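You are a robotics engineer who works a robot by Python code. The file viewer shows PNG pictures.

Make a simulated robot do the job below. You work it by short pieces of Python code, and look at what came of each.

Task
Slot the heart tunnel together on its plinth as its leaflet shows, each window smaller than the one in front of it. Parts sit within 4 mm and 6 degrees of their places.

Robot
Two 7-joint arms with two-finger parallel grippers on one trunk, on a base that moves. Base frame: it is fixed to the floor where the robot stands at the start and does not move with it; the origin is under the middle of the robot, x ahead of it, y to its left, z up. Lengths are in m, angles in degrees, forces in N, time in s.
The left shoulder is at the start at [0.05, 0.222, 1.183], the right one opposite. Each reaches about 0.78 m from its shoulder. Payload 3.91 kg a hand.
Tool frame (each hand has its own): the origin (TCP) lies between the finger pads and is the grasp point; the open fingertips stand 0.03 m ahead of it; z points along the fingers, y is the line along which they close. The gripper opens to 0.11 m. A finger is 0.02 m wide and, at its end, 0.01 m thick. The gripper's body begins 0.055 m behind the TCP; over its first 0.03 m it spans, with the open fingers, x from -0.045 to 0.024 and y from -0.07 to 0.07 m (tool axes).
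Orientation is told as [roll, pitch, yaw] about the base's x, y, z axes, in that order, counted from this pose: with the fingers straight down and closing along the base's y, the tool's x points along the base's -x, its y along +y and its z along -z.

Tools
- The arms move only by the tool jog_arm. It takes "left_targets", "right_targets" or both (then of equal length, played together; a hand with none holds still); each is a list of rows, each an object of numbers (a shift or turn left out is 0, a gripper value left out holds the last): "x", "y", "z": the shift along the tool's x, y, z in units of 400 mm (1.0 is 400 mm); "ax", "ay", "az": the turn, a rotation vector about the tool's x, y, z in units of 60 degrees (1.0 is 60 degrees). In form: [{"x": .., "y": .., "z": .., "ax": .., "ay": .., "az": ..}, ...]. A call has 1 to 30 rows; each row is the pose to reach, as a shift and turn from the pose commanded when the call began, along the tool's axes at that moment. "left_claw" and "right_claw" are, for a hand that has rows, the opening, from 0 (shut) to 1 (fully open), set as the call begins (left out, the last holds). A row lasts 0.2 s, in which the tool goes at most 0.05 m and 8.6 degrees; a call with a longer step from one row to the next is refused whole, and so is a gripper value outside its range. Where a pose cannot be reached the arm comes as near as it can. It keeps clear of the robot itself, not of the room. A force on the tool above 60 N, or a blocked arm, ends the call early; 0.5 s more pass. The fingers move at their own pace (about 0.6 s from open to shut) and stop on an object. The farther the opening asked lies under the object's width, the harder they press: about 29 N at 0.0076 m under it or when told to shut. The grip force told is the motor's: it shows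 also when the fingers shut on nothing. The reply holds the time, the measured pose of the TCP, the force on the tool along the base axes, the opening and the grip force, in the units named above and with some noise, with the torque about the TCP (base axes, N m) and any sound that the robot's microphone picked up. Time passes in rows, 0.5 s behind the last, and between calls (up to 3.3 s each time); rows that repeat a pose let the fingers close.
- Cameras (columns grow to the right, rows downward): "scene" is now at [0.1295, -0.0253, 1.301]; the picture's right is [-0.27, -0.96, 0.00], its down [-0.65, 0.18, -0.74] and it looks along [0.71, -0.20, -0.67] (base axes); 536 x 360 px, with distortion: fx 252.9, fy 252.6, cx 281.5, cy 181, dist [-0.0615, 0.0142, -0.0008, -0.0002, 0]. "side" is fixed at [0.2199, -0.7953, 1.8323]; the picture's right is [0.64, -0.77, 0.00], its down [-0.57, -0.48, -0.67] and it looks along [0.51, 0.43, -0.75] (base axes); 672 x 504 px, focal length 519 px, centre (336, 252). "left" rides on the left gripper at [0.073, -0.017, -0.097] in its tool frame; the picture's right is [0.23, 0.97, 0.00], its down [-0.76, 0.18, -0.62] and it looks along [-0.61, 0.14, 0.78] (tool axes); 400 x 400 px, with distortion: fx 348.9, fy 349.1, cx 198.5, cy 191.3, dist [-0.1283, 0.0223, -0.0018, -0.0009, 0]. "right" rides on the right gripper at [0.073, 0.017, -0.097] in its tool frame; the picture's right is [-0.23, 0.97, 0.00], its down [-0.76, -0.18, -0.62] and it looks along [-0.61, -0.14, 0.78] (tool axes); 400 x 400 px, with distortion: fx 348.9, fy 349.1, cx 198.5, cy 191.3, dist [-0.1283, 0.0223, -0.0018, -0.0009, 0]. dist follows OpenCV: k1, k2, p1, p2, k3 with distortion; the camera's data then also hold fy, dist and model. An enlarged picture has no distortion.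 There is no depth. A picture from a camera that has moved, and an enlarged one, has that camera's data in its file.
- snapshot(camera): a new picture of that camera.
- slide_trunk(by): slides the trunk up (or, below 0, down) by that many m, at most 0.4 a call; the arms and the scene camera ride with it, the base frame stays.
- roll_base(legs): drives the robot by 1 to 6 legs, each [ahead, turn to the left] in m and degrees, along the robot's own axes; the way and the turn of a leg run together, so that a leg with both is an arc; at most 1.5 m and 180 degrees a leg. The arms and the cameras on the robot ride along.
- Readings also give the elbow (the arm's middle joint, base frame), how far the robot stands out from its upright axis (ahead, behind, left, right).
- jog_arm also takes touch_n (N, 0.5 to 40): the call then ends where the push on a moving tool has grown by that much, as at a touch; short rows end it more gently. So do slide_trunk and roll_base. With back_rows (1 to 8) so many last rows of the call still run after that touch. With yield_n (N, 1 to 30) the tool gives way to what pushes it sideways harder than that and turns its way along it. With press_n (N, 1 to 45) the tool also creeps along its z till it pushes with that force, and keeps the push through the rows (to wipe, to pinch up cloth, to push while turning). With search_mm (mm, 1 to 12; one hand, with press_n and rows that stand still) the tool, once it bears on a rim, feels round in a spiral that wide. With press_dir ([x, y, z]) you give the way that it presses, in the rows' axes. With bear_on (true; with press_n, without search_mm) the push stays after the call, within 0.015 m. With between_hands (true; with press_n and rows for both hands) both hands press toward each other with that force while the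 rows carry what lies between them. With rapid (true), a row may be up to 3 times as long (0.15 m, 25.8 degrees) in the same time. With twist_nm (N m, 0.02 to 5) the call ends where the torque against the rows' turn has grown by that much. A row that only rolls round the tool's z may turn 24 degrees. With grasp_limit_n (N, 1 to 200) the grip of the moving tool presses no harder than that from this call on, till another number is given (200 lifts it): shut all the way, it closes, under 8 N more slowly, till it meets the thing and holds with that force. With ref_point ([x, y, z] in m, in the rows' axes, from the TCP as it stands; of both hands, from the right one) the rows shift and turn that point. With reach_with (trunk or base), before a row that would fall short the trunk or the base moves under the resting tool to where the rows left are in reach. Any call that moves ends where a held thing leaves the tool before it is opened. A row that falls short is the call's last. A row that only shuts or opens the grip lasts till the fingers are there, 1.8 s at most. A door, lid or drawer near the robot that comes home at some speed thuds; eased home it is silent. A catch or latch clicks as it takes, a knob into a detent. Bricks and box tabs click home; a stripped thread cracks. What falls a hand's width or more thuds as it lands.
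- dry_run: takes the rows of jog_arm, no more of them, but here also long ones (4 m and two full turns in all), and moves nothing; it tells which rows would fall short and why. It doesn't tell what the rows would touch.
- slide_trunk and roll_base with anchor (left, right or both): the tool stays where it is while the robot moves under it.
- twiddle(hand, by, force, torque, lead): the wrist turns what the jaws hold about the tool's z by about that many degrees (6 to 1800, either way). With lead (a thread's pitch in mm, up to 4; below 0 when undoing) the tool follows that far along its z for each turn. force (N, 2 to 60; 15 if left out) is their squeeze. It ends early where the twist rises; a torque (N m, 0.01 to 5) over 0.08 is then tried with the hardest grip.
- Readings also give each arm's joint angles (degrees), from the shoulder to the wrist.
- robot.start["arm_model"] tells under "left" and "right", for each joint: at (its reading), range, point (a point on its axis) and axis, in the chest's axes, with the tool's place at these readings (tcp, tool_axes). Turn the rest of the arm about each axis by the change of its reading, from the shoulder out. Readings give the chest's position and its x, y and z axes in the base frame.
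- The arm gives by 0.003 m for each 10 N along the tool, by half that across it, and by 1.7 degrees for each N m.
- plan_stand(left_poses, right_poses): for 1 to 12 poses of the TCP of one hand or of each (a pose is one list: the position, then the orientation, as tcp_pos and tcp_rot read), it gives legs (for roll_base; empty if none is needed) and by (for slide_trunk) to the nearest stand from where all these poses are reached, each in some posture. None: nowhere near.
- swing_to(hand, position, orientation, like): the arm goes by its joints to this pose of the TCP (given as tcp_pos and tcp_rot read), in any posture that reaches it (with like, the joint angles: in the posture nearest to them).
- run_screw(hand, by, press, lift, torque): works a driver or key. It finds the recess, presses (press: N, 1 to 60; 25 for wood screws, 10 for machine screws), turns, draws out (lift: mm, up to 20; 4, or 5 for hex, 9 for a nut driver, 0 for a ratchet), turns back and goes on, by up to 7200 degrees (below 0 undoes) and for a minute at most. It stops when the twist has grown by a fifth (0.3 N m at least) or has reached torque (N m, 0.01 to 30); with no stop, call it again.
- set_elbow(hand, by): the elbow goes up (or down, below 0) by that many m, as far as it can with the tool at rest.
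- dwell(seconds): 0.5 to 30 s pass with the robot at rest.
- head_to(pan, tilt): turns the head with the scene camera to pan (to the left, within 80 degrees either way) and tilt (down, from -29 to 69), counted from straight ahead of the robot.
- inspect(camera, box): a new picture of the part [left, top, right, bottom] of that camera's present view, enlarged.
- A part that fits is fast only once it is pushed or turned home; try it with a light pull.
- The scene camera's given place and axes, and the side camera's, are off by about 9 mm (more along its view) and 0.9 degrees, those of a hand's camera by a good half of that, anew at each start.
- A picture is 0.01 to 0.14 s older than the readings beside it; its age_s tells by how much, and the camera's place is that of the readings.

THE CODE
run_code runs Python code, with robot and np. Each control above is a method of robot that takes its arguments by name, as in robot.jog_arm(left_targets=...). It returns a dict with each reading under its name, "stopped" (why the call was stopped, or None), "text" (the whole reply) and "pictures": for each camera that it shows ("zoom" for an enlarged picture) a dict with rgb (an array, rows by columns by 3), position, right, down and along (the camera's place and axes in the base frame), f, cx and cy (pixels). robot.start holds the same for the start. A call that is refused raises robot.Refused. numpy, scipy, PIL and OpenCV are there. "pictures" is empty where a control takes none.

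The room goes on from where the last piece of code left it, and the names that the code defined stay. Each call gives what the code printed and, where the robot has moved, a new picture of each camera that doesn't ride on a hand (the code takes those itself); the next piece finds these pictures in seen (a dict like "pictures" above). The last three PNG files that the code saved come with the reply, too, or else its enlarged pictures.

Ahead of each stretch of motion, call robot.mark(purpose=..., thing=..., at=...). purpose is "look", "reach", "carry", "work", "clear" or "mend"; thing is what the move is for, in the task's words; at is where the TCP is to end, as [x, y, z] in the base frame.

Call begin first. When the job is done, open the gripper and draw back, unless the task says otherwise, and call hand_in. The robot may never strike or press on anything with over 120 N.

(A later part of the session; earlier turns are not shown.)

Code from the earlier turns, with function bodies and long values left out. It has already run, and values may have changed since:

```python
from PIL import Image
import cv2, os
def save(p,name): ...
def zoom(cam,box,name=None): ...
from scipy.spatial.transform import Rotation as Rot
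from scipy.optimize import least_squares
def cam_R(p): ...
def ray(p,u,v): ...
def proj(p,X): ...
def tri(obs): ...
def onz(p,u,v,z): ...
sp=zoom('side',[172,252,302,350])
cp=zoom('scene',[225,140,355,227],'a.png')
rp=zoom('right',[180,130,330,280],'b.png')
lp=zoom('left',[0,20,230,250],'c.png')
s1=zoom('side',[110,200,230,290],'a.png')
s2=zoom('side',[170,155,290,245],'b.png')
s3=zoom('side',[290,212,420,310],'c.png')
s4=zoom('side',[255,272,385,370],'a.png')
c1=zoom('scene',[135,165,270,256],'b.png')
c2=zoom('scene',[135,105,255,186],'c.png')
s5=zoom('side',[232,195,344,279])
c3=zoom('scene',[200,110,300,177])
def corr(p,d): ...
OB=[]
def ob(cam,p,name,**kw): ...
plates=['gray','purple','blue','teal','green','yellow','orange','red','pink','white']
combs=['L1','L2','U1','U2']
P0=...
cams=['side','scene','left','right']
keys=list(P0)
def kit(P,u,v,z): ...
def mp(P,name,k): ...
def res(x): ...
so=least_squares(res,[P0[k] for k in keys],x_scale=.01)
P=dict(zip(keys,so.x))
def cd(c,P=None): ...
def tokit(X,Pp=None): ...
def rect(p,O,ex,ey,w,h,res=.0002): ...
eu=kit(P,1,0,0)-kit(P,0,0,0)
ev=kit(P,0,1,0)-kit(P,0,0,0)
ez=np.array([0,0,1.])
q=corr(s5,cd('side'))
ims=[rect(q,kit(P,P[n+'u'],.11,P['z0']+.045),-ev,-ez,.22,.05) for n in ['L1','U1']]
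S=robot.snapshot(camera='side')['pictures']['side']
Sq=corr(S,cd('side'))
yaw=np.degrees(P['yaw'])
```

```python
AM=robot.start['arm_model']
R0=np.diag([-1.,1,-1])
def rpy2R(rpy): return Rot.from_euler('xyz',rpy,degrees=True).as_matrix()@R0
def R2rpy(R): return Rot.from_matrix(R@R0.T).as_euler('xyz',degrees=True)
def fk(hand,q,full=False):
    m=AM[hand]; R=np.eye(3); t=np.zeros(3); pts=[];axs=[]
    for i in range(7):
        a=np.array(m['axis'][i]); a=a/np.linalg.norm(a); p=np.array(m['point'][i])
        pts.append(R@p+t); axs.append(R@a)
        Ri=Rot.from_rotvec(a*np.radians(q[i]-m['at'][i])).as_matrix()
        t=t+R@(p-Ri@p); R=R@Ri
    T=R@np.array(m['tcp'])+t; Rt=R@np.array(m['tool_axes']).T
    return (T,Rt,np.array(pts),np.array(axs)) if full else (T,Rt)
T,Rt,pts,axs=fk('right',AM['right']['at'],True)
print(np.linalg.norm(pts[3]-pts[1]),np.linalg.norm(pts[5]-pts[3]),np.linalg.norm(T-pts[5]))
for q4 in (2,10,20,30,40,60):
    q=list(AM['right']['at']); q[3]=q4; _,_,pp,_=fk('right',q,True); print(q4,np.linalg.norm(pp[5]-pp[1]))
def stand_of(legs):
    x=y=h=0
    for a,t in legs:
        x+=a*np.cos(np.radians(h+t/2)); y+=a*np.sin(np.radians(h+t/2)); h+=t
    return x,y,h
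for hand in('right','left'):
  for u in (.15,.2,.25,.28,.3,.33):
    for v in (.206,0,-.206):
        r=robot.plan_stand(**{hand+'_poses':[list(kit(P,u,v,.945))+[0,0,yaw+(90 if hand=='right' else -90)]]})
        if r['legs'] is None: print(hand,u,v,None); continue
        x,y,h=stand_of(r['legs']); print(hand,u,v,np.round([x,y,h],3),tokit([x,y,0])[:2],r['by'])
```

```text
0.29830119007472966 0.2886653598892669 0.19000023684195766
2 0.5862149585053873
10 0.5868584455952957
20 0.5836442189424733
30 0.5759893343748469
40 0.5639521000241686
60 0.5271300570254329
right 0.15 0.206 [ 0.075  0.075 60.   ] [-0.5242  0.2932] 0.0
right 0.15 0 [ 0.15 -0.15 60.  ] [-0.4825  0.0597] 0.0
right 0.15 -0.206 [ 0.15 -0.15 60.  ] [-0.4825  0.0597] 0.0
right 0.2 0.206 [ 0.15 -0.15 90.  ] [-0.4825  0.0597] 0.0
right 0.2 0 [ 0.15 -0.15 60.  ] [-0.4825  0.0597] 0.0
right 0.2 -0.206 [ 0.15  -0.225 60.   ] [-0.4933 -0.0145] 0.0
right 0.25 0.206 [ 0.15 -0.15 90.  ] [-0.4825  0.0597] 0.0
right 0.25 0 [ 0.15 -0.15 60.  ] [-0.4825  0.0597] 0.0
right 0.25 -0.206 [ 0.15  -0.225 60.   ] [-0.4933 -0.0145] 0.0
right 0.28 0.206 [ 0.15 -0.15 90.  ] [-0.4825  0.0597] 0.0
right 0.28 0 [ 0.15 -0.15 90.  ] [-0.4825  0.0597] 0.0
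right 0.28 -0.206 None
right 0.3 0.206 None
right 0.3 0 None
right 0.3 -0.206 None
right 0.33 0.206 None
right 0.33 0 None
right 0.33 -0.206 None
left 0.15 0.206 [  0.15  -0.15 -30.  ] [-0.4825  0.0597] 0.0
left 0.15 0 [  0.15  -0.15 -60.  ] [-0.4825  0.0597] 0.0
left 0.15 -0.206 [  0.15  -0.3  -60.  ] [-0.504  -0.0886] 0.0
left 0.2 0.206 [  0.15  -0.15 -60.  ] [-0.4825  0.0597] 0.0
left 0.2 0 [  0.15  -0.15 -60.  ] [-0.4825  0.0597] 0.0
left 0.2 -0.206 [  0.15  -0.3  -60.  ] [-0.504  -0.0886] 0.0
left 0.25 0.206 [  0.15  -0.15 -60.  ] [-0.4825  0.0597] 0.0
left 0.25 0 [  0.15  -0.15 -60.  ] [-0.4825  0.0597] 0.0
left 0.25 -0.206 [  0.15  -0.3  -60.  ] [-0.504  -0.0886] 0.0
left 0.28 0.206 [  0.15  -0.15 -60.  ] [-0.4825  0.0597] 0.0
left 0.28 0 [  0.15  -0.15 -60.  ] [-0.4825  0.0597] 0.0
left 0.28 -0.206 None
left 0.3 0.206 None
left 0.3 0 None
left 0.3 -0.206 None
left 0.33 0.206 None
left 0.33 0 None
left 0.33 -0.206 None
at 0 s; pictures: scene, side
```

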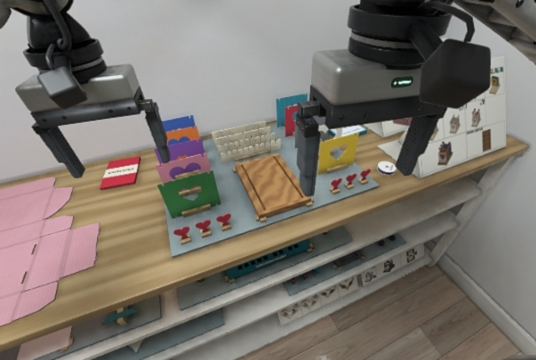

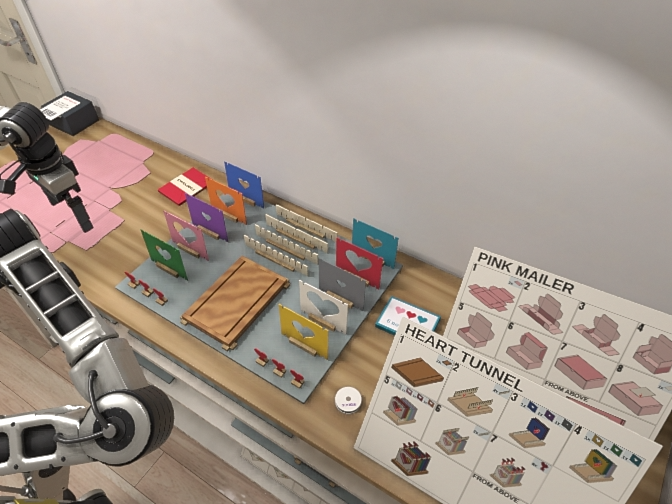

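```python
st=robot.start
h1=zoom('scene',[280,40,470,200],'a.png')
h2=zoom('scene',[0,50,200,190],'b.png')
h3=zoom('side',[0,130,150,242],'c.png')
```

```text
at 0 s; pictures: a.png, b.png, c.png
```

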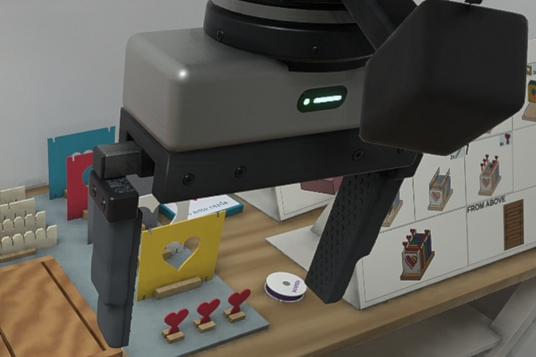

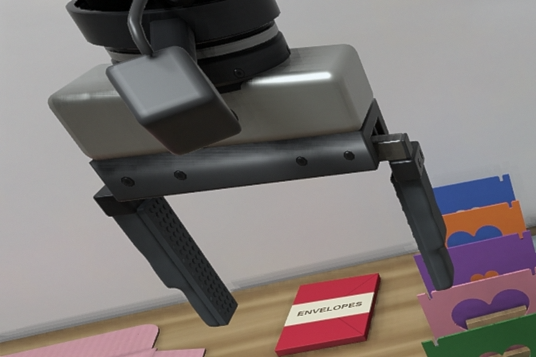

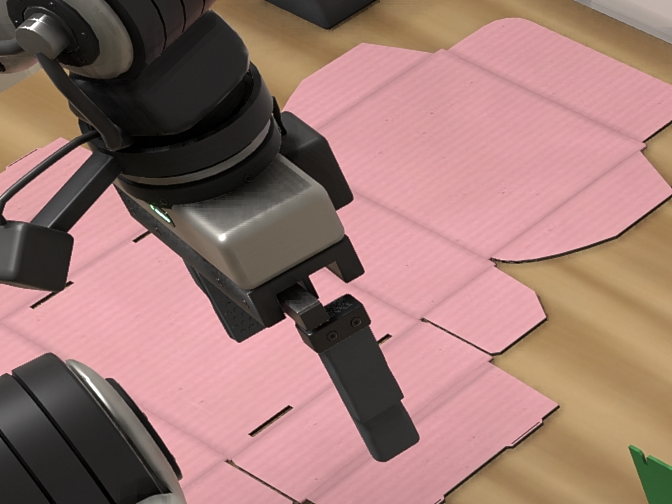

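```python
def pose(r,h): return np.array(r[h+'_tcp_pos'],float),rpy2R(r[h+'_tcp_rot'])
def grid(im,step=50):
    im=im.copy()
    for i in range(0,im.shape[0],step): im[i,:]=(im[i,:]*.5+np.array([127,0,0])).astype(np.uint8)
    for i in range(0,im.shape[1],step): im[:,i]=(im[:,i]*.5+np.array([127,0,0])).astype(np.uint8)
    return im
T,Rm=pose(st,'left')
im=rect(corr(h2,cd('scene')),T+Rm@np.array([.01,.1,-.1]),-Rm[:,1],Rm[:,2],.2,.15,.0002)
Image.fromarray(grid(np.clip(im*1.6,0,255).astype(np.uint8))).save('a.png')
T,Rm=pose(st,'right')
im=rect(corr(h1,cd('scene')),T+Rm@np.array([.01,.1,-.1]),-Rm[:,1],Rm[:,2],.2,.15,.0002)
Image.fromarray(grid(np.clip(im*1.6,0,255).astype(np.uint8))).save('b.png')
w=zoom('side',[0,0,200,150],'c.png')
```

```text
at 0 s; pictures: a.png, b.png, c.png
```

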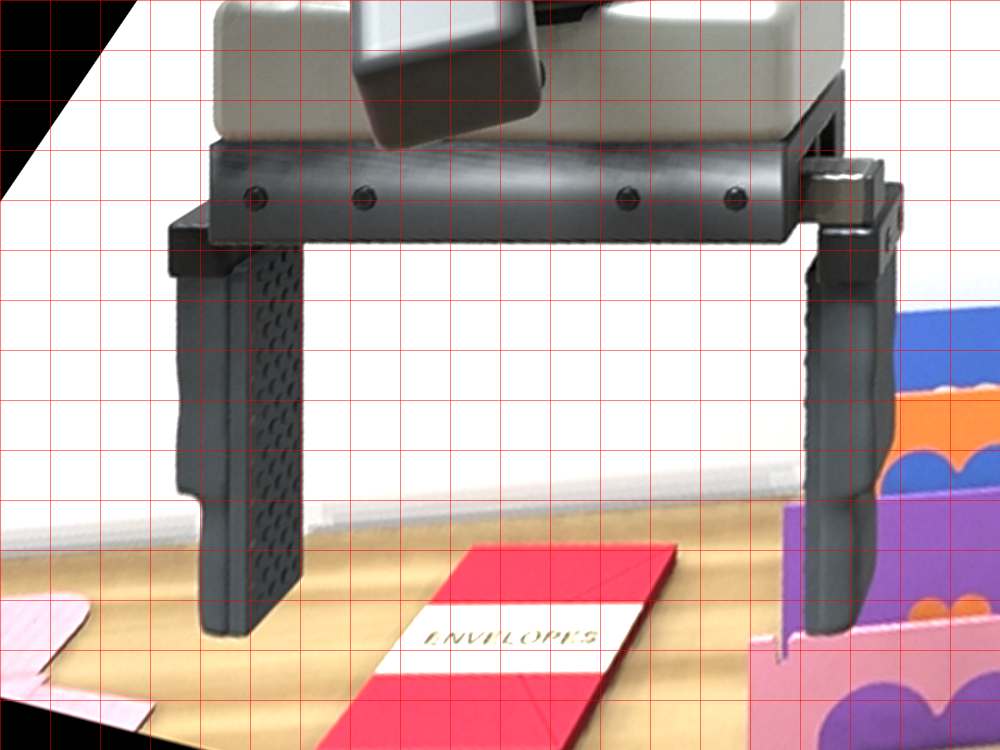

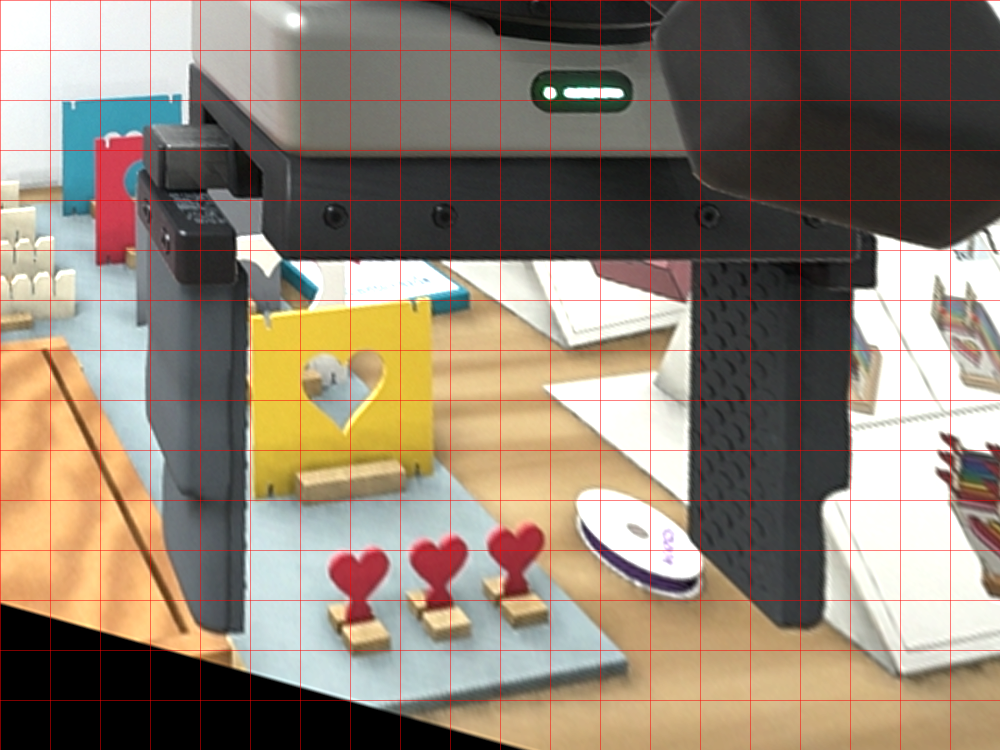

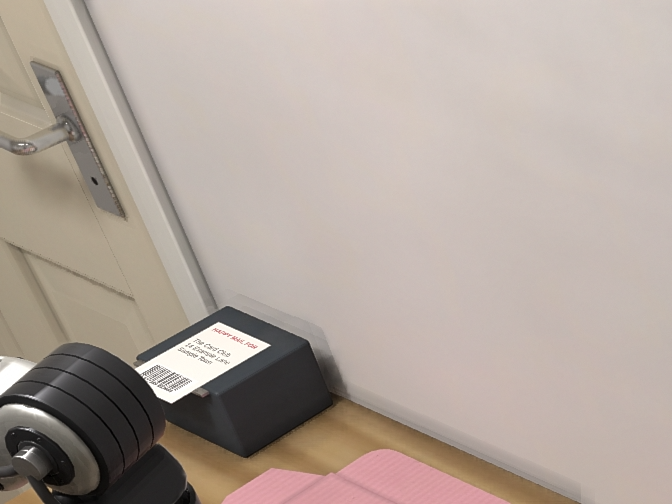

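```python
t1=zoom('scene',[300,120,536,330],'a.png')
t2=zoom('side',[0,300,340,504],'b.png')
t3=zoom('right',[0,0,400,400],'c.png')
```

```text
at 0 s; pictures: a.png, b.png, c.png
```

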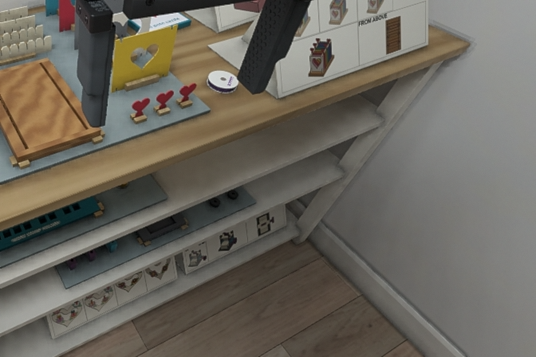

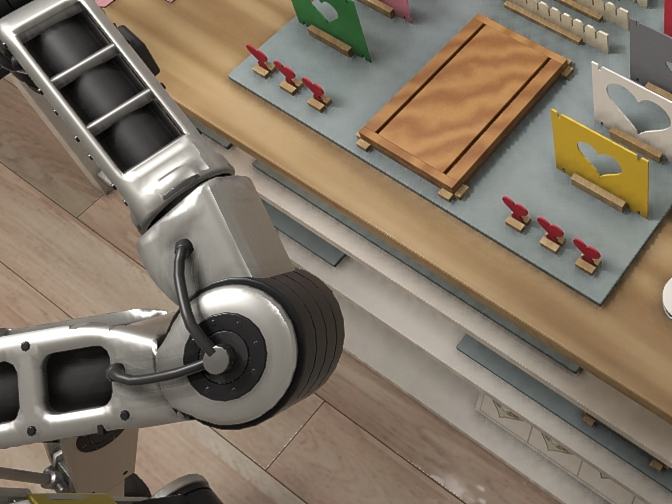

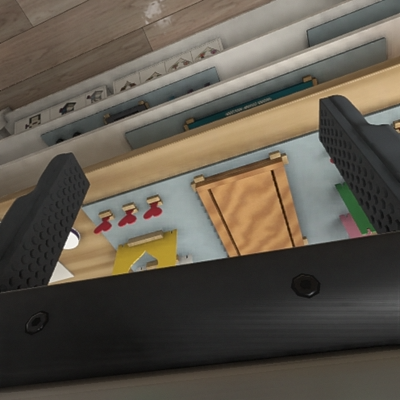

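```python
def uz(p,cam,u,v):
    o,d=ray(corr(p,cd(cam)),u,v); o=tokit(o); d=np.array([d@eu,d@ev,d[2]]); return o,d
def line2(a,b):
    (o1,d1),(o2,d2)=a,b
    t=np.linalg.solve(np.array([d1[[0,2]],-d2[[0,2]]]).T,(o2-o1)[[0,2]]); return (o1+t[0]*d1)[[0,2]]
print('foot',tokit(onz(corr(t1,cd('scene')),303,243,0)))
print('lowest',line2(uz(t1,'scene',200,288),uz(t2,'side',480,428)))
print('mid',line2(uz(t1,'scene',200,243),uz(t2,'side',480,395)))
print('upper',line2(uz(t1,'scene',200,200),uz(t2,'side',480,340)))
print('top',line2(uz(t1,'scene',200,150),uz(t2,'side',480,272)))
for uv in [(300,20),(600,150)]: print('back edge',tokit(onz(corr(s5,cd('side')),*uv,P['z0']-.005)))
for uv in [(330,0),(671,165)]: print('back edge',tokit(onz(corr(s5,cd('side')),*uv,P['z0']-.005)))
print('wheel',[tokit(onz(corr(t2,cd('side')),190,478,z)) for z in (.1,.2,.3)])
x=zoom('side',[0,420,130,504],'a.png')
x=zoom('scene',[420,200,536,330],'b.png')
```

```text
foot [-0.1603 -0.8944  0.    ]
lowest [ 0.0116 -0.5661]
mid [-0.1691  0.4095]
upper [-0.1616  0.5986]
top [-0.1349  0.7306]
back edge [0.3626 0.1301 0.8192]
back edge [ 0.3649 -0.0395  0.8192]
back edge [0.3823 0.1264 0.8192]
back edge [ 0.3742 -0.0724  0.8192]
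wheel [array([-0.4433,  0.3235,  0.1   ]), array([-0.4476,  0.271 ,  0.2   ]), array([-0.452 ,  0.2185,  0.3   ])]
at 0 s; pictures: a.png, b.png
```

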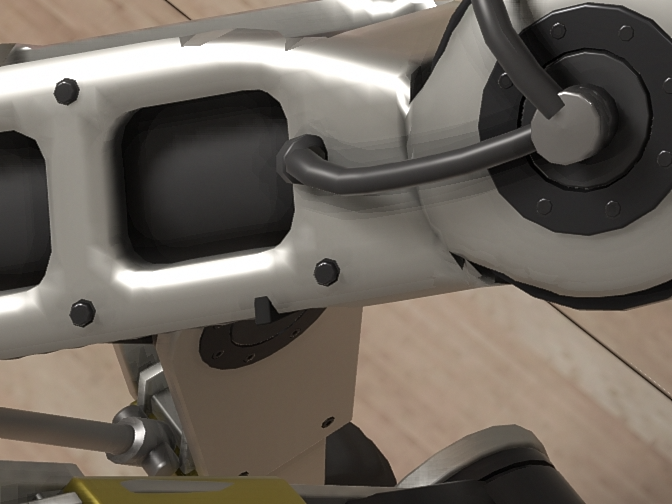

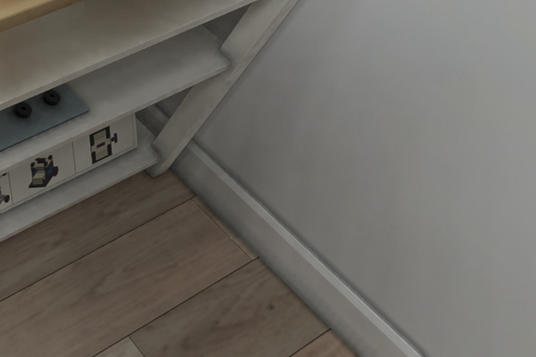

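```python
robot.mark(purpose='look',thing='room between the base and the table',at=list(st['right_tcp_pos']))
r=robot.head_to(pan=-50,tilt=69); print(r['text'])
hb=zoom('scene',[0,0,536,360],'a.png')
print({k:v for k,v in hb.items() if k!='rgb'})
```

```text
clock: 1.4
left_tcp_pos: [0.4511, 0.1145, 1.1116]
left_tcp_rot: [-0.1, 0.0, -0.1]
left_contact_force: [0.5, 0.2, -0.9]
left_torque: [0.0, -0.01, 0.0]
left_gripper_width: 0.1099
left_grip_force: 0.1
left_joint angles: [102.3, 30.8, -84.2, 92.8, -78.6, 101.4, -116.3]
left_elbow: [0.3077, 0.3591, 1.2422]
right_tcp_pos: [0.2967, -0.1686, 1.1466]
right_tcp_rot: [0.0, -0.1, 0.0]
right_contact_force: [0.3, 0.2, -0.1]
right_torque: [0.03, -0.01, 0.01]
right_gripper_width: 0.11
right_grip_force: 0.1
right_joint angles: [97.5, 47.8, -62.3, 127.4, -64.4, 112.3, -94.0]
right_elbow: [0.2611, -0.4293, 1.2199]
trunk travel left (down, up): [-0.425, 0.057]
robot x, y, heading: [-0.0003, -0.0016, -0.2]
stands out: [0.497, 0.293, 0.421, 0.499]
chest position: [-0.0007, -0.001, 1.1825]
chest axes: [[1.0, 0.0, 0.0], [0.0, 1.0, 0.0], [0.0, 0.0, 1.0]]
head pan, tilt: [-50.0, 68.8]
{'position': array([ 0.0789, -0.0463,  1.2647]), 'right': array([-0.7659, -0.643 ,  0.    ]), 'down': array([-0.5994,  0.714 , -0.3618]), 'along': array([ 0.2326, -0.2771, -0.9323]), 'f': 234.2, 'cx': 279.9, 'cy': 179.0, 'age_s': 0.048}
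at 1 s; pictures: scene, side, a.png
```

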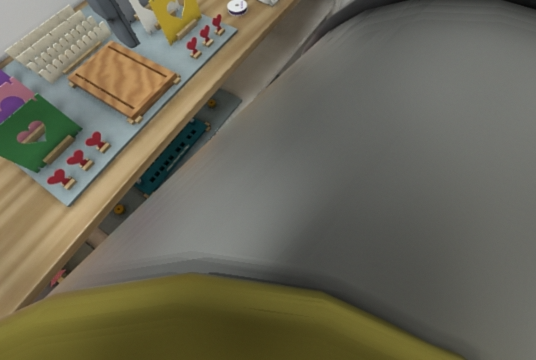

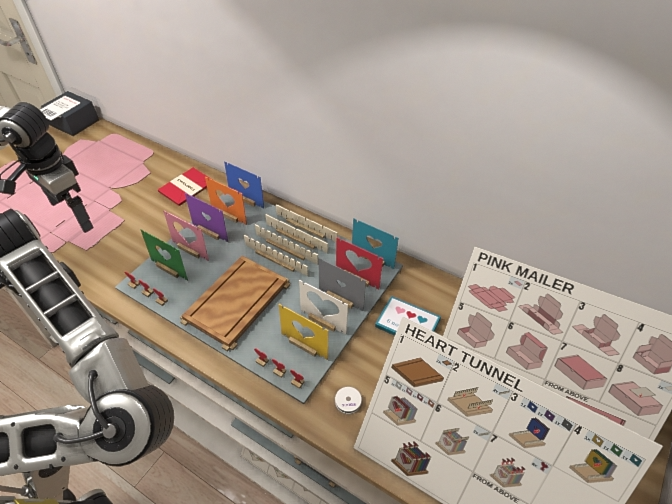

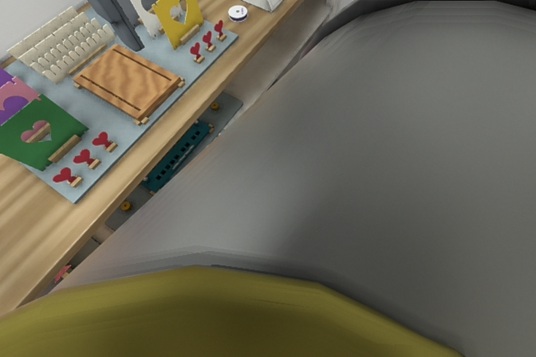

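```python
def rod(a,t):
    K=np.array([[0,-a[2],a[1]],[a[2],0,-a[0]],[-a[1],a[0],0]]); return np.eye(3)+np.sin(t)*K+(1-np.cos(t))*K@K
_M={h:dict(ax=np.array(AM[h]['axis'])/np.linalg.norm(AM[h]['axis'],axis=1)[:,None],pt=np.array(AM[h]['point']),at=np.array(AM[h]['at']),rg=np.array(AM[h]['range']),tcp=np.array(AM[h]['tcp']),TA=Rot.from_matrix(np.array(AM[h]['tool_axes']).T).as_matrix()) for h in AM}
def fk(hand,q,full=False):
    m=_M[hand]; R=np.eye(3); t=np.zeros(3); pts=[];axs=[]; dq=np.radians(np.array(q)-m['at'])
    for i in range(7):
        a=m['ax'][i];p=m['pt'][i]; pts.append(R@p+t); axs.append(R@a); Ri=rod(a,dq[i]); t=t+R@(p-Ri@p); R=R@Ri
    T=R@m['tcp']+t; Rt=R@m['TA']
    return (T,Rt,np.array(pts),np.array(axs)) if full else (T,Rt)
def ik(hand,T,Rt,q0,it=60,k=.3):
    m=_M[hand]; q=np.array(q0,float); lo,hi=m['rg'].T
    for n in range(it):
        t,r,pts,axs=fk(hand,q,True); e=np.r_[T-t,.2*cv2.Rodrigues(Rt@r.T)[0].ravel()]
        J=np.vstack([np.cross(axs,t-pts).T,.2*axs.T]); Jp=J.T@np.linalg.inv(J@J.T+1e-5*np.eye(6))
        g=np.clip(25-(q-lo),0,None)-np.clip(25-(hi-q),0,None); g[3]=min(g[3],0)
        d=np.degrees(Jp@e)+(k*(np.eye(7)-Jp@J)@g if n<it-5 else 0); d*=min(1,12/np.abs(d).max()); q=np.clip(q+d,lo,hi)
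    t,r=fk(hand,q); err=np.linalg.norm(np.r_[T-t,.2*cv2.Rodrigues(Rt@r.T)[0].ravel()])
    return q,err,np.minimum(q-lo,hi-q).min()
def Rz(d): return Rot.from_euler('z',d,degrees=True).as_matrix()
def Rx(d): return Rot.from_euler('x',d,degrees=True).as_matrix()
def tochest(stand,X,Rk):
    u,v,h,z=stand; return Rz(-h)@(np.array(X)-[u,v,z]),Rz(-h)@Rk
def keyposes(py,cy):
    Rp=Rz(py)@R0; Rc=Rz(cy)@R0; K=[]
    K+=[('L1',(.159,0,.87),Rp),('Lpl',(0,.051,.88),Rc),('Lpr',(0,-.051,.88),Rc),('U2',(.2975,0,.87),Rp),('Upl',(0,.051,1.02),Rc)]
    for u in (-.014,.14,.22,.2975):
        for v in(.206,-.206): K.append((f'p{u},{v}',(u,v,.945),Rx(10*np.sign(v)*(u>.25))@Rp))
    K+=[('back',(.081,0,1.09),Rp),('front',(-.081,0,1.02),Rp),('frontd',(-.081,0,.96),Rp),('hl',(-.095,.25,.88),Rp),('hr',(-.095,-.25,.88),Rp),('hp',(-.054,.051,1.04),Rp)]
    return K
for stand in [(-.478,0.02,-70,1.183),(-.478,0.0,-77,1.183),(-.478,-0.05,-62,1.183)]:
  for py in (90,-90):
    print(stand,py)
    for n,X,Rk in keyposes(py,0):
        T,Rt=tochest(stand,X,Rk); best=None
        for q0 in ([100,80,-80,60,-80,90,-100],[100,80,-80,60,-80,90,100],[130,100,-80,100,-60,90,0]):
            q,e,mg=ik('left',T,Rt,q0)
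            s=mg-1e4*max(e-.0005,0)
            if best is None or s>best[0]+1: best=(s,q,e,mg)
        print('  ',n.ljust(16),np.round(best[1]),round(best[2],4),round(best[3]))
```

```text
05.   66.  -86.] 0.0 16
code20:17: RuntimeWarning: divide by zero encountered in scalar divide
  d=np.degrees(Jp@e)+(k*(np.eye(7)-Jp@J)@g if n<it-5 else 0); d*=min(1,12/np.abs(d).max()); q=np.clip(q+d,lo,hi)
   U2               [  73.   81. -105.   39.  -66.   68.  -66.] 0.0 37
   Upl              [  87.  137.  -82.  137.  -84.   92. -110.] 0.0 7
   p-0.014,0.206    [  27.  147. -108.  129.  -52.   22.  -77.] 0.0132 0
   p-0.014,-0.206   [ 85.  79. -94. 114. -95.  82.  16.] 0.0 30
   p0.14,0.206      [ 78. 137. -99.  95. -82.  72. -64.] 0.0 10
   p0.14,-0.206     [ 101.   76. -113.   81.  -85.   78.  -15.] 0.0 34
   p0.22,0.206      [  91.  123. -100.   71.  -87.   81.  -72.] 0.0 24
   p0.22,-0.206     [  97.   67. -113.   55.  -78.   78.  -34.] 0.0 34
   p0.2975,0.206    [  84.  101. -104.   39.  -84.   80.  -82.] 0.0 35
   p0.2975,-0.206   [ 82.  50. -89.   5. -76.  81. -66.] 0.0081 3
   back             [ 61. 123. -56. 115. -72.  92. -24.] 0.0 23
   front            [ 86. 128. -78. 144. -81.  91.   4.] 0.0503 0
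   frontd           [  92.  128. -102.  144. -100.   86.    5.] 0.0523 0
   hl               [  35.  141. -135.  131. -115.    3.  -28.] 0.0 6
   hr               [  78.   62.  -98.  113. -103.   75.   33.] 0.0 31
   hp               [ 87. 142. -75. 144. -78.  95. -14.] 0.0193 0
(-0.478, 0.02, -70, 1.183) -90
   L1               [  79.  105. -106.   93.  -88.   63.  147.] 0.0 25
   Lpl              [  70.  126. -108.  132. -105.   57. -102.] 0.0 12
   Lpr              [  77.  107. -106.  128. -105.   66.  -86.] 0.0 16
   U2               [  73.   81. -106.   39.  -65.   68.  114.] 0.0 37
   Upl              [  87.  137.  -82.  137.  -84.   92. -110.] 0.0 7
   p-0.014,0.206    [  27.  147. -108.  129.  -52.   22.  104.] 0.0134 0
   p-0.014,-0.206   [  86.   78.  -95.  114.  -94.   82. -164.] 0.0 8
   p0.14,0.206      [ 78. 137. -99.  95. -83.  72. 117.] 0.0 10
   p0.14,-0.206     [ 85.  77. -94.  81. -90.  82. 165.] 0.0 7
   p0.22,0.206      [  91.  123. -100.   71.  -88.   81.  108.] 0.0 24
   p0.22,-0.206     [ 85.  68. -93.  55. -87.  83. 146.] 0.0 26
   p0.2975,0.206    [  93.  101. -107.   39.  -89.   82.   98.] 0.0 33
   p0.2975,-0.206   [ 82.  55. -89.  15. -77.  79. 118.] 0.0092 13
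   back             [ 57. 125. -55. 115. -71.  89. 155.] 0.0 17
   front            [ 53. 137. -61. 144. -76.  68. 172.] 0.0537 0
   frontd           [ 116.  133. -115.  144. -103.  102.  172.] 0.038 0
   hl               [  33.  140. -134.  131. -157.    1. -165.] 0.0 7
   hr               [  79.   62.  -99.  113. -103.   75. -147.] 0.0 25
   hp               [ 83. 143. -73. 144. -77.  92. 166.] 0.0199 0
(-0.478, 0.0, -77, 1.183) 90
   L1               [  83.  119. -111.   94.  -88.   63.  -39.] 0.0 28
   Lpl              [  45.  134. -107.  131.  -99.   32. -106.] 0.0 13
   Lpr              [  77.  123. -110.  131. -106.   62.  -92.] 0.0 13
   U2               [  71.   93. -112.   42.  -56.   64.  -72.] 0.0 35
   Upl              [  93.  147.  -83.  136.  -86.   97. -120.] 0.0395 0
   p-0.014,0.206    [  29.  147. -124.  123.  -27.   20. -107.] 0.0248 0
   p-0.014,-0.206   [ 85.  95. -95. 122. -95.  81.  15.] 0.0 22
   p0.14,0.206      [  70.  145. -106.   90.  -71.   63.  -75.] 0.0 2
   p0.14,-0.206     [ 85.  92. -95.  89. -90.  81. -16.] 0.0 34
   p0.22,0.206      [  88.  132. -101.   65.  -84.   80.  -80.] 0.0 15
   p0.22,-0.206     [ 85.  85. -94.  65. -86.  81. -33.] 0.0 34
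   p0.2975,0.206    [  99.  109. -107.   30.  -94.   83.  -91.] 0.0 28
   p0.2975,-0.206   [ 81.  73. -92.  29. -73.  77. -59.] 0.0 27
   back             [ 74. 136. -67. 116. -74.  96. -30.] 0.0 11
   front            [ 93. 147. -81. 144. -82.  97.  -9.] 0.0512 0
   frontd           [ 67. 147. -95. 144. -97.  65.  -7.] 0.0683 0
   hl               [  44.  147. -147.  123.  -35.    7. -115.] 0.0145 0
   hr               [  77.   77. -100.  123. -105.   73.   35.] 0.0 21
   hp               [104. 147. -76. 144. -81. 112. -23.] 0.049 0
(-0.478, 0.0, -77, 1.183) -90
   L1               [  83.  119. -111.   94.  -88.   63.  141.] 0.0 28
   Lpl              [  45.  134. -107.  131.  -99.   32. -106.] 0.0 13
   Lpr              [  77.  123. -110.  131. -106.   62.  -92.] 0.0 13
   U2               [  82.   93. -122.   42.  -58.   65.  108.] 0.0 25
   Upl              [  93.  147.  -83.  136.  -86.   97. -120.] 0.0395 0
   p-0.014,0.206    [  29.  147. -124.  123.  -28.   20.   74.] 0.0254 0
   p-0.014,-0.206   [  82.   95.  -93.  122.  -95.   81. -165.] 0.0 7
   p0.14,0.206      [  70.  145. -106.   90.  -72.   64.  106.] 0.0 2
   p0.14,-0.206     [ 85.  92. -94.  89. -90.  81. 164.] 0.0 8
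   p0.22,0.206      [  89.  132. -101.   65.  -84.   80.  100.] 0.0 15
   p0.22,-0.206     [ 85.  85. -94.  65. -86.  81. 147.] 0.0 25
   p0.2975,0.206    [  99.  109. -107.   30.  -94.   83.   89.] 0.0 28
   p0.2975,-0.206   [ 81.  73. -92.  29. -73.  77. 121.] 0.0 27
   back             [ 73. 136. -67. 116. -74.  95. 150.] 0.0 11
   front            [ 90. 147. -81. 144. -82.  94. 171.] 0.0516 0
   frontd           [ 78. 147. -98. 144. -98.  74. 172.] 0.0616 0
   hl               [  40.  145. -147.  123. -158.   -6. -169.] 0.0108 0
   hr               [  77.   77. -100.  123. -105.   73. -145.] 0.0 21
   hp               [103. 147. -76. 144. -81. 110. 156.] 0.0502 0
(-0.478, -0.05, -62, 1.183) 90
   L1               [  76.  102. -103.   92.  -88.   63.  -39.] 0.0 44
   Lpl              [  70.  126. -108.  130. -104.   57. -112.] 0.0 14
   Lpr              [  77.  107. -106.  129. -106.   66.  -93.] 0.0 15
   U2               [  72.   76. -102.   36.  -68.   70.  -72.] 0.0 34
   Upl              [  86.  137.  -82.  135.  -84.   92. -120.] 0.0 9
   p-0.014,0.206    [  35.  147. -106.  123.  -58.   31.  -79.] 0.0043 0
   p-0.014,-0.206   [ 85.  79. -94. 119. -95.  83.  13.] 0.0 25
   p0.14,0.206      [ 83. 131. -99.  89. -85.  76. -71.] 0.0 16
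   p0.14,-0.206     [ 101.   74. -113.   86.  -86.   78.  -18.] 0.0 34
   p0.22,0.206      [  91.  115. -100.   63.  -86.   81.  -80.] 0.0 32
   p0.22,-0.206     [  97.   66. -113.   60.  -79.   78.  -36.] 0.0 34
   p0.2975,0.206    [  85.   89. -110.   24.  -77.   79.  -93.] 0.0 22
   p0.2975,-0.206   [ 83.  48. -85.   9. -81.  81. -68.] 0.0004 7
   back             [ 60. 122. -55. 114. -72.  92. -31.] 0.0 23
   front            [ 87. 133. -79. 144. -82.  92.  -8.] 0.0504 0
   frontd           [  87.  132. -100.  144.  -99.   83.   -8.] 0.054 0
   hl               [  36.  141. -131.  124.  -53.    9.  -95.] 0.0 6
   hr               [  77.   62.  -99.  120. -106.   76.   32.] 0.0 24
   hp               [ 87. 143. -76. 144. -78.  95. -25.] 0.0069 0
(-0.478, -0.05, -62, 1.183) -90
   L1               [  78.  102. -105.   92.  -88.   64.  141.] 0.0 31
   Lpl              [  70.  126. -108.  130. -104.   57. -112.] 0.0 14
   Lpr              [  77.  107. -106.  129. -106.   66.  -93.] 0.0 15
   U2               [  72.   76. -102.   36.  -68.   70.  108.] 0.0 34
   Upl              [  86.  137.  -82.  135.  -84.   92. -120.] 0.0 9
   p-0.014,0.206    [  35.  147. -106.  123.  -58.   31.  101.] 0.0045 0
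   p-0.014,-0.206   [  86.   79.  -96.  119.  -95.   82. -167.] 0.0 5
   p0.14,0.206      [ 84. 131. -99.  89. -85.  77. 109.] 0.0 16
   p0.14,-0.206     [ 85.  75. -93.  86. -91.  82. 163.] 0.0 9
   p0.22,0.206      [  91.  115. -101.   63.  -86.   81.  100.] 0.0 32
   p0.22,-0.206     [ 85.  67. -93.  60. -88.  83. 145.] 0.0 27
   p0.2975,0.206    [  85.   89. -110.   24.  -77.   79.   87.] 0.0 22
   p0.2975,-0.206   [ 83.  48. -89.   9. -77.  81. 112.] 0.0004 7
   back             [ 58. 122. -54. 114. -72.  91. 149.] 0.0 23
   front            [ 81. 134. -76. 144. -81.  88. 171.] 0.0521 0
   frontd           [  99.  134. -106.  144. -101.   91.  171.] 0.0509 0
   hl               [  36.  141. -131.  124.  -53.    9.   85.] 0.0 6
   hr               [  78.   62. -100.  120. -105.   75. -148.] 0.0 24
   hp               [ 86. 144. -75. 144. -78.  94. 154.] 0.007 0
at 1 s; pictures: none, as the robot has not moved
```

```python
import time,warnings; warnings.filterwarnings('ignore')
Rp=Rz(90)@R0
def chk(stand,K):
    print(stand)
    for n,X,Rk in K:
        T,Rt=tochest(stand,X,Rk); q,e,mg=ik('left',T,Rt,[90,90,-90,70,-80,85,-50]); print('  ',n.ljust(10),np.round(q),round(e,4),round(mg))
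tl=lambda t:Rx(t)@Rp
chk((-.48,-.05,-65,1.183),[('L1',(.159,0,.87),Rp),('L2',(.205,0,.87),Rp),('Ll',(0,.051,.88),R0),('Lr',(0,-.051,.88),R0),('gray',(.14,-.206,.945),Rp),('purple',(.14,.206,.945),Rp),('purpleup',(.14,.1,1.09),Rp),
 ('blue',(.2975,.206,.945),tl(15)),('blue+',(.2975,.206,.975),tl(15)),('teal',(.2975,-.206,.945),tl(-15)),('over',(.1,0,1.1),tl(15)),('over',(.03,0,1.1),tl(-15)),('s7',(.027,0,.97),tl(-15)),('U2',(.2975,0,.87),Rp),('Ul',(0,.051,1.03),R0),('Ur',(0,-.051,1.03),R0)])
chk((-.48,-.05,-42,1.183),[('green',(-.014,.206,.945),Rp),('yellow',(-.014,-.206,.945),Rp),('orange',(.22,.206,.945),Rp),('red',(.22,-.206,.945),tl(-15)),('redov',(-.045,0,1.1),tl(-15)),('reds',(-.045,0,.97),tl(-15)),('pinks',(-.063,0,.97),Rp),('white',(.06,-.206,.945),tl(15)),('whites',(-.081,0,.97),tl(15)),('whites0',(-.081,0,.97),Rp),('whites1',(-.081,0,1.0),tl(15))])
chk((-.48,-.05,-28,1.183),[('hl',(-.095,.25,.88),Rp),('hl',(-.095,.16,.88),Rp),('hl',(-.095,.16,1.0),Rp),('hr',(-.095,-.25,.88),Rp),('hp',(-.054,.051,1.04),Rp),('hp',(.054,-.051,1.04),Rp)])
```

```text
(-0.48, -0.05, -65, 1.183)
   L1         [  78.  107. -106.   92.  -87.   63.  -40.] 0.0 40
   L2         [  78.  100. -106.   79.  -82.   64.  -49.] 0.0 41
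   Ll         [  62.  129. -106.  130. -101.   49. -113.] 0.0 14
   Lr         [  77.  112. -107.  130. -106.   65.  -95.] 0.0 14
   gray       [ 86.  81. -94.  88. -90.  82. -18.] 0.0 33
   purple     [  77.  134. -100.   87.  -79.   71.  -74.] 0.0 13
   purpleup   [ 67. 130. -67.  96. -75.  93. -56.] 0.0 17
   blue       [  83.   92. -110.   26.  -81.   78.  -91.] 0.0 24
   blue+      [ 86.  95. -97.  28. -95.  85. -90.] 0.0 26
   teal       [ 83.  62. -92.  27. -70.  76. -63.] 0.0 25
   over       [ 37. 126. -44. 109. -72.  93. -32.] 0.0 21
   over       [ 89. 134. -68. 124. -69.  95. -31.] 0.0 13
   s7         [ 80. 137. -94. 129. -82.  65. -36.] 0.0 10
   U2         [  73.   80. -106.   37.  -64.   69.  -73.] 0.0 35
   Ul         [  86.  142.  -80.  134.  -83.   93. -122.] 0.0 5
   Ur         [  79.  120.  -74.  134.  -82.   91. -100.] 0.0 10
(-0.48, -0.05, -42, 1.183)
   green      [ 82. 125. -96. 124. -93.  76. -49.] 0.0 20
   yellow     [ 86.  45. -94. 101. -94.  84.   8.] 0.0 31
   orange     [ 85.  84. -95.  58. -85.  81. -74.] 0.0 34
   red        [ 85.  35. -91.  36. -78.  74. -49.] 0.0 34
   redov      [ 97.  97. -72. 133. -71.  94.  -9.] 0.0 11
   reds       [ 87. 101. -94. 137. -92.  70. -12.] 0.0 7
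   pinks      [ 86.  89. -92. 138. -94.  86.   1.] 0.0 6
   white      [  94.   33. -107.   74.  -85.   91.   -9.] 0.0 24
   whites     [  99.   76. -107.  137.  -91.   97.   13.] 0.0 7
   whites0    [ 86.  90. -92. 142. -95.  86.   4.] 0.0 2
   whites1    [ 108.   76. -109.  137.  -85.  100.   12.] 0.0 7
(-0.48, -0.05, -28, 1.183)
   hl         [  77.  114. -107.  128. -105.   64.  -45.] 0.0 16
   hl         [  76.   98. -106.  134. -110.   68.  -23.] 0.0 10
   hl         [ 88. 105. -86. 140. -88.  91. -27.] 0.0 4
   hr         [  80.   13.  -98.   86. -100.   79.   12.] 0.0 36
   hp         [104.  76. -94. 129. -82.  95.  -9.] 0.0 15
   hp         [102.  50. -97.  95. -82.  91. -18.] 0.0 24
at 1 s; pictures: none, as the robot has not moved
```

```python
yaw=np.degrees(P['yaw'])
def base_kit(r):
    x,y,h=r['robot x, y, heading']; k=tokit([x,y,0]); return k[0],k[1],h-np.degrees(P['yaw'])
u,v,h=base_kit(r); tgt=np.array([-.48,-.05]); d=tgt-[u,v]; hd=np.degrees(np.arctan2(d[1],d[0])); print(u,v,h,hd,np.linalg.norm(d))
endT=kit(P,*(np.r_[tgt,0]+Rz(hd)@np.array([.451,.1145,1.1116])))
robot.mark(purpose='reach',thing='lower comb (stand beside the table)',at=list(endT))
r=robot.roll_base(legs=[[0,hd-h]]); print(r['text']); print(base_kit(r))
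x0,y0,h0=r['robot x, y, heading']
for uu in (.25,.28,.29,.3,.31):
    for vv in (.1,0,-.1):
        q=robot.plan_stand(left_poses=[list(kit(P,uu,vv,.945))+[0,0,yaw+90]])
        if q['legs'] is None: print(uu,vv,None); continue
        x,y,h=stand_of(q['legs']); w=Rz(h0)@[x,y,0]+[x0,y0,0]; print(uu,vv,tokit(w)[:2],h+h0-yaw,q['by'])
```

```text
-0.6097796163080536 0.2282624362188755 -8.505481871855007 -64.99598984581031 0.30703864939047876
clock: 4.4
left_tcp_pos: [0.3409, -0.3184, 1.1122]
left_tcp_rot: [-0.1, 0.0, -57.2]
left_contact_force: [0.8, -0.5, 0.1]
left_torque: [-0.04, 0.02, 0.03]
left_gripper_width: 0.1099
left_grip_force: 0.0
left_joint angles: [102.3, 30.8, -84.2, 92.8, -78.7, 101.4, -116.3]
left_elbow: [0.4678, -0.0675, 1.2393]
right_tcp_pos: [0.0178, -0.341, 1.1477]
right_tcp_rot: [0.1, -0.1, -57.3]
right_contact_force: [-0.4, 0.5, -0.1]
right_torque: [-0.01, 0.04, 0.0]
right_gripper_width: 0.11
right_grip_force: 0.1
right_joint angles: [97.4, 47.7, -62.3, 127.4, -64.4, 112.3, -94.0]
right_elbow: [-0.2218, -0.4493, 1.2221]
trunk travel left (down, up): [-0.425, 0.057]
robot x, y, heading: [-0.0024, 0.0003, -57.3]
stands out: [0.497, 0.293, 0.421, 0.499]
chest position: [-0.0004, -0.0009, 1.1825]
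chest axes: [[0.5405, -0.8414, 0.0], [0.8414, 0.5404, -0.0003], [0.0003, 0.0001, 1.0]]
head pan, tilt: [-50.0, 68.8]
(np.float64(-0.6115831347890424), np.float64(0.230445855804922), np.float64(-65.605481871855))
0.25 0.1 [-0.4813  0.1249] -65.605481871855 0.0
0.25 0 [-0.4813  0.1249] -80.605481871855 0.0
0.25 -0.1 [-0.4877 -0.0428] -80.605481871855 0.0
0.28 0.1 [-0.4813  0.1249] -65.605481871855 0.0
0.28 0 [-0.4813  0.1249] -80.605481871855 0.0
0.28 -0.1 [-0.4877 -0.0428] -80.605481871855 0.0
0.29 0.1 [-0.4813  0.1249] -65.605481871855 0.0
0.29 0 [-0.4813  0.1249] -80.605481871855 0.0
0.29 -0.1 [-0.4877 -0.0428] -80.605481871855 0.0
0.3 0.1 [-0.4813  0.1249] -80.605481871855 0.0
0.3 0 None
0.3 -0.1 None
0.31 0.1 None
0.31 0 None
0.31 -0.1 None
at 4 s; pictures: scene, side
```

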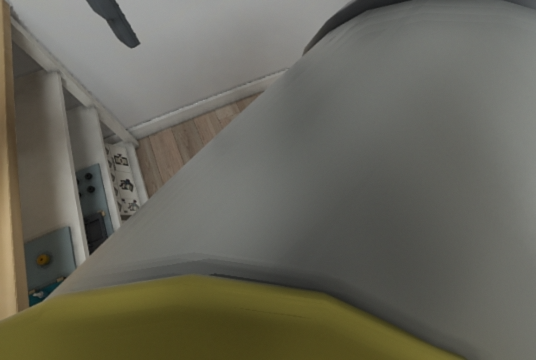

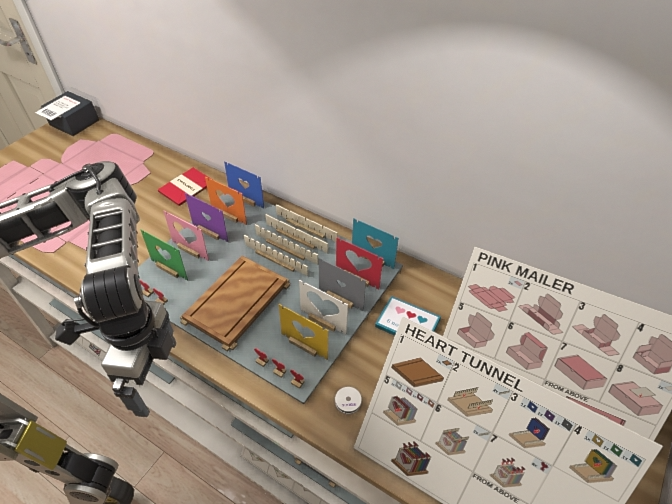

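```python
x=zoom('side',[0,380,165,504],'a.png')
VIEWS=[]
def hview(tag):
    q=robot.snapshot(camera='left'); p=q['pictures']['left']; return p
L2=hview('turn'); save(L2,'b.png')
print(robot.snapshot(camera='left').keys())
```

```text
dict_keys(['stopped', 'text', 'taken', 'pictures'])
at 4 s; pictures: a.png, b.png
```

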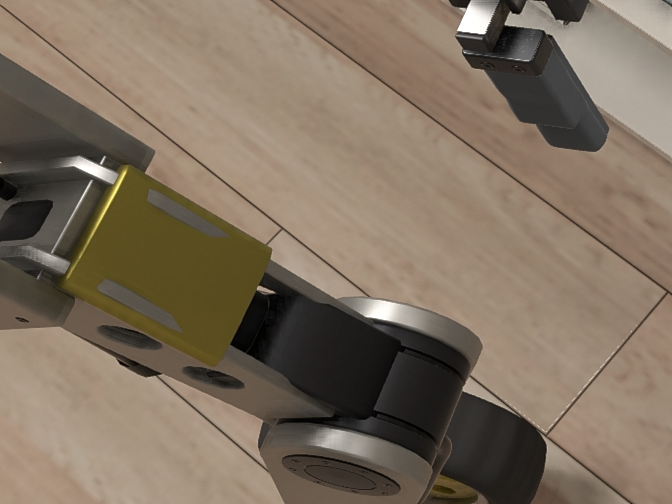

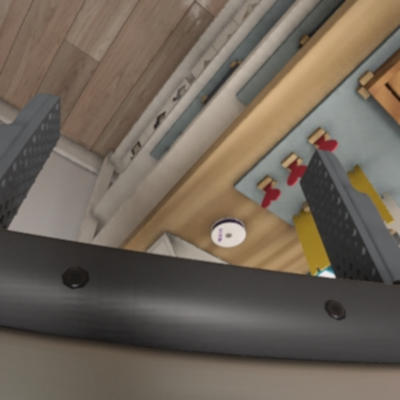

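```python
for z in(.1,.15,.2): print(Rz(57.3)@onz(corr(x,cd('side')),500,420,z))
r=robot.roll_base(legs=[[0.31,0]]); print(r['text']); print(base_kit(r), tokit(r['chest position']))
```

```text
[0.0576 0.223  0.1   ]
[0.0784 0.2092 0.15  ]
[0.0993 0.1954 0.2   ]
clock: 6.8
left_tcp_pos: [0.5034, -0.5723, 1.112]
left_tcp_rot: [-0.1, 0.0, -57.2]
left_contact_force: [0.6, -0.4, -0.3]
left_torque: [0.04, 0.02, -0.02]
left_gripper_width: 0.1099
left_grip_force: 0.1
left_joint angles: [102.3, 30.8, -84.2, 92.8, -78.7, 101.4, -116.3]
left_elbow: [0.6321, -0.3236, 1.2422]
right_tcp_pos: [0.1816, -0.5953, 1.1482]
right_tcp_rot: [0.1, -0.1, -57.2]
right_contact_force: [-0.4, 0.6, 0.3]
right_torque: [0.02, -0.01, 0.0]
right_gripper_width: 0.11
right_grip_force: 0.1
right_joint angles: [97.4, 47.7, -62.3, 127.4, -64.4, 112.4, -94.0]
right_elbow: [-0.0568, -0.7063, 1.2186]
trunk travel left (down, up): [-0.425, 0.057]
robot x, y, heading: [0.1654, -0.2541, -57.2]
stands out: [0.498, 0.293, 0.421, 0.499]
chest position: [0.1635, -0.2549, 1.1834]
chest axes: [[0.5418, -0.8405, -0.0003], [0.8405, 0.5418, 0.0], [0.0002, -0.0003, 1.0]]
head pan, tilt: [-50.0, 68.8]
(np.float64(-0.4822913282958405), np.float64(-0.045524846940359354), np.float64(-65.50548187185501)) [-0.4843 -0.046   1.1834]
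at 7 s; pictures: scene, side
```

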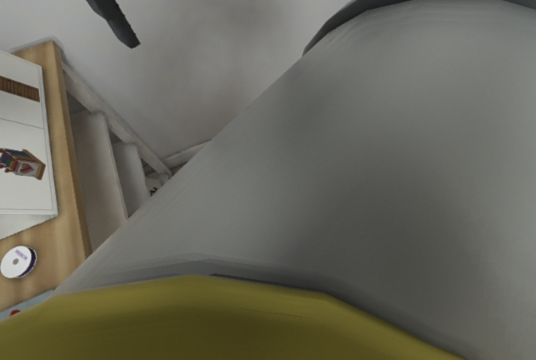

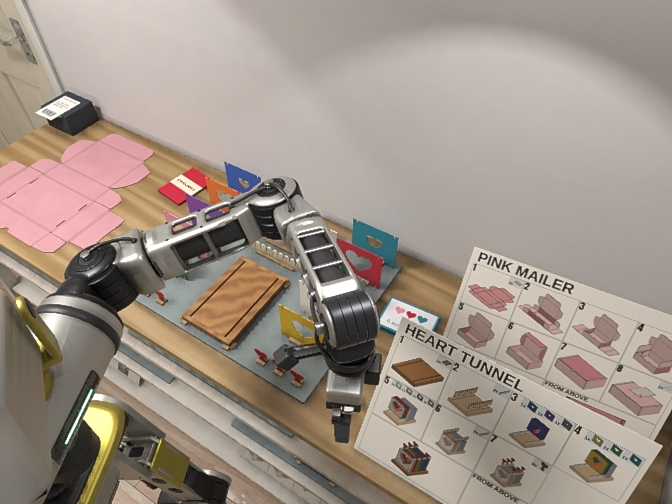

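```python
x=zoom('scene',[0,55,120,135],'a.png')
L3=zoom('left',[0,0,400,400],'b.png')
HAND='left'
CMD=[None,None]
T0,Rr=pose(r,'left'); CMD[:]=[T0,Rr]
def Kp(u,v,z): return kit(P,u,v,z)
def KR(yaw_deg,tilt=0,tv=0):
    return Rz(np.degrees(P['yaw']))@Rot.from_euler('y',tv,degrees=True).as_matrix()@Rx(tilt)@Rz(yaw_deg)@R0
def rows_for(poses,frm=None):
    T0,Rr=frm or CMD; out=[]
    for T,Rt in poses:
        d=Rr.T@(T-T0)/.4; a=Rot.from_matrix(Rr.T@Rt).as_rotvec(degrees=True)/60
        out.append(dict(x=float(d[0]),y=float(d[1]),z=float(d[2]),ax=float(a[0]),ay=float(a[1]),az=float(a[2])))
    return out
from scipy.spatial.transform import Slerp
def path(way,step=.04,astep=7.5,ease=True,blend=.03,frm=None):
    """smooth path through waypoints [(T,R)], corners rounded; returns poses per row"""
    pts=[tuple(frm or CMD)]+list(way); N=200; Ts=[];Rs=[]
    for (a,Ra),(b,Rb) in zip(pts[:-1],pts[1:]):
        ang=np.degrees(Rot.from_matrix(Ra.T@Rb).magnitude()); n=max(2,int(max(np.linalg.norm(b-a)/.001,ang/.2)))
        t=np.linspace(0,1,n,endpoint=False); Ts+=list(a+t[:,None]*(b-a)); Rs+=list(Slerp([0,1],Rot.from_matrix([Ra,Rb]))(t).as_matrix())
    Ts.append(pts[-1][0]);Rs.append(pts[-1][1]); Ts=np.array(Ts); k=int(blend/.001/2)
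    if k>0 and len(way)>1:
        pad=np.vstack([[Ts[0]]*(2*k),Ts,[Ts[-1]]*(2*k)]); Ts=np.array([pad[i:i+2*k+1].mean(0) for i in range(len(pad)-2*k)]); Rs=[Rs[0]]*k+Rs+[Rs[-1]]*k
    Rs=Rot.from_matrix(np.array(Rs))
    ds=np.maximum(np.linalg.norm(np.diff(Ts,axis=0),axis=1)/step,np.degrees((Rs[:-1].inv()*Rs[1:]).magnitude())/astep)+1e-9
    s=np.r_[0,np.cumsum(ds)]; S=s[-1]
    if ease and S>2.2:
        n=int(np.ceil(S+1.5)); w=np.ones(n); w[0]=.45; w[-1]=.3; w[-2]=.75
    else: n=max(1,int(np.ceil(S))); w=np.ones(n)
    ss=np.cumsum(w)/w.sum()*S; out=[]
    for x in ss:
        i=min(np.searchsorted(s,x),len(s)-1); out.append((Ts[i],Rs[int(i)].as_matrix()))
    out[-1]=pts[-1]; return out
ps=path([(Kp(.02,0,1.03),KR(60)),(Kp(.159,0,.93),KR(90))])
print(len(ps)); d=robot.dry_run(left_targets=rows_for(ps)); print(d['text'])
```

```text
23
every row is in reach
at 7 s; pictures: scene, side, a.png, b.png
```

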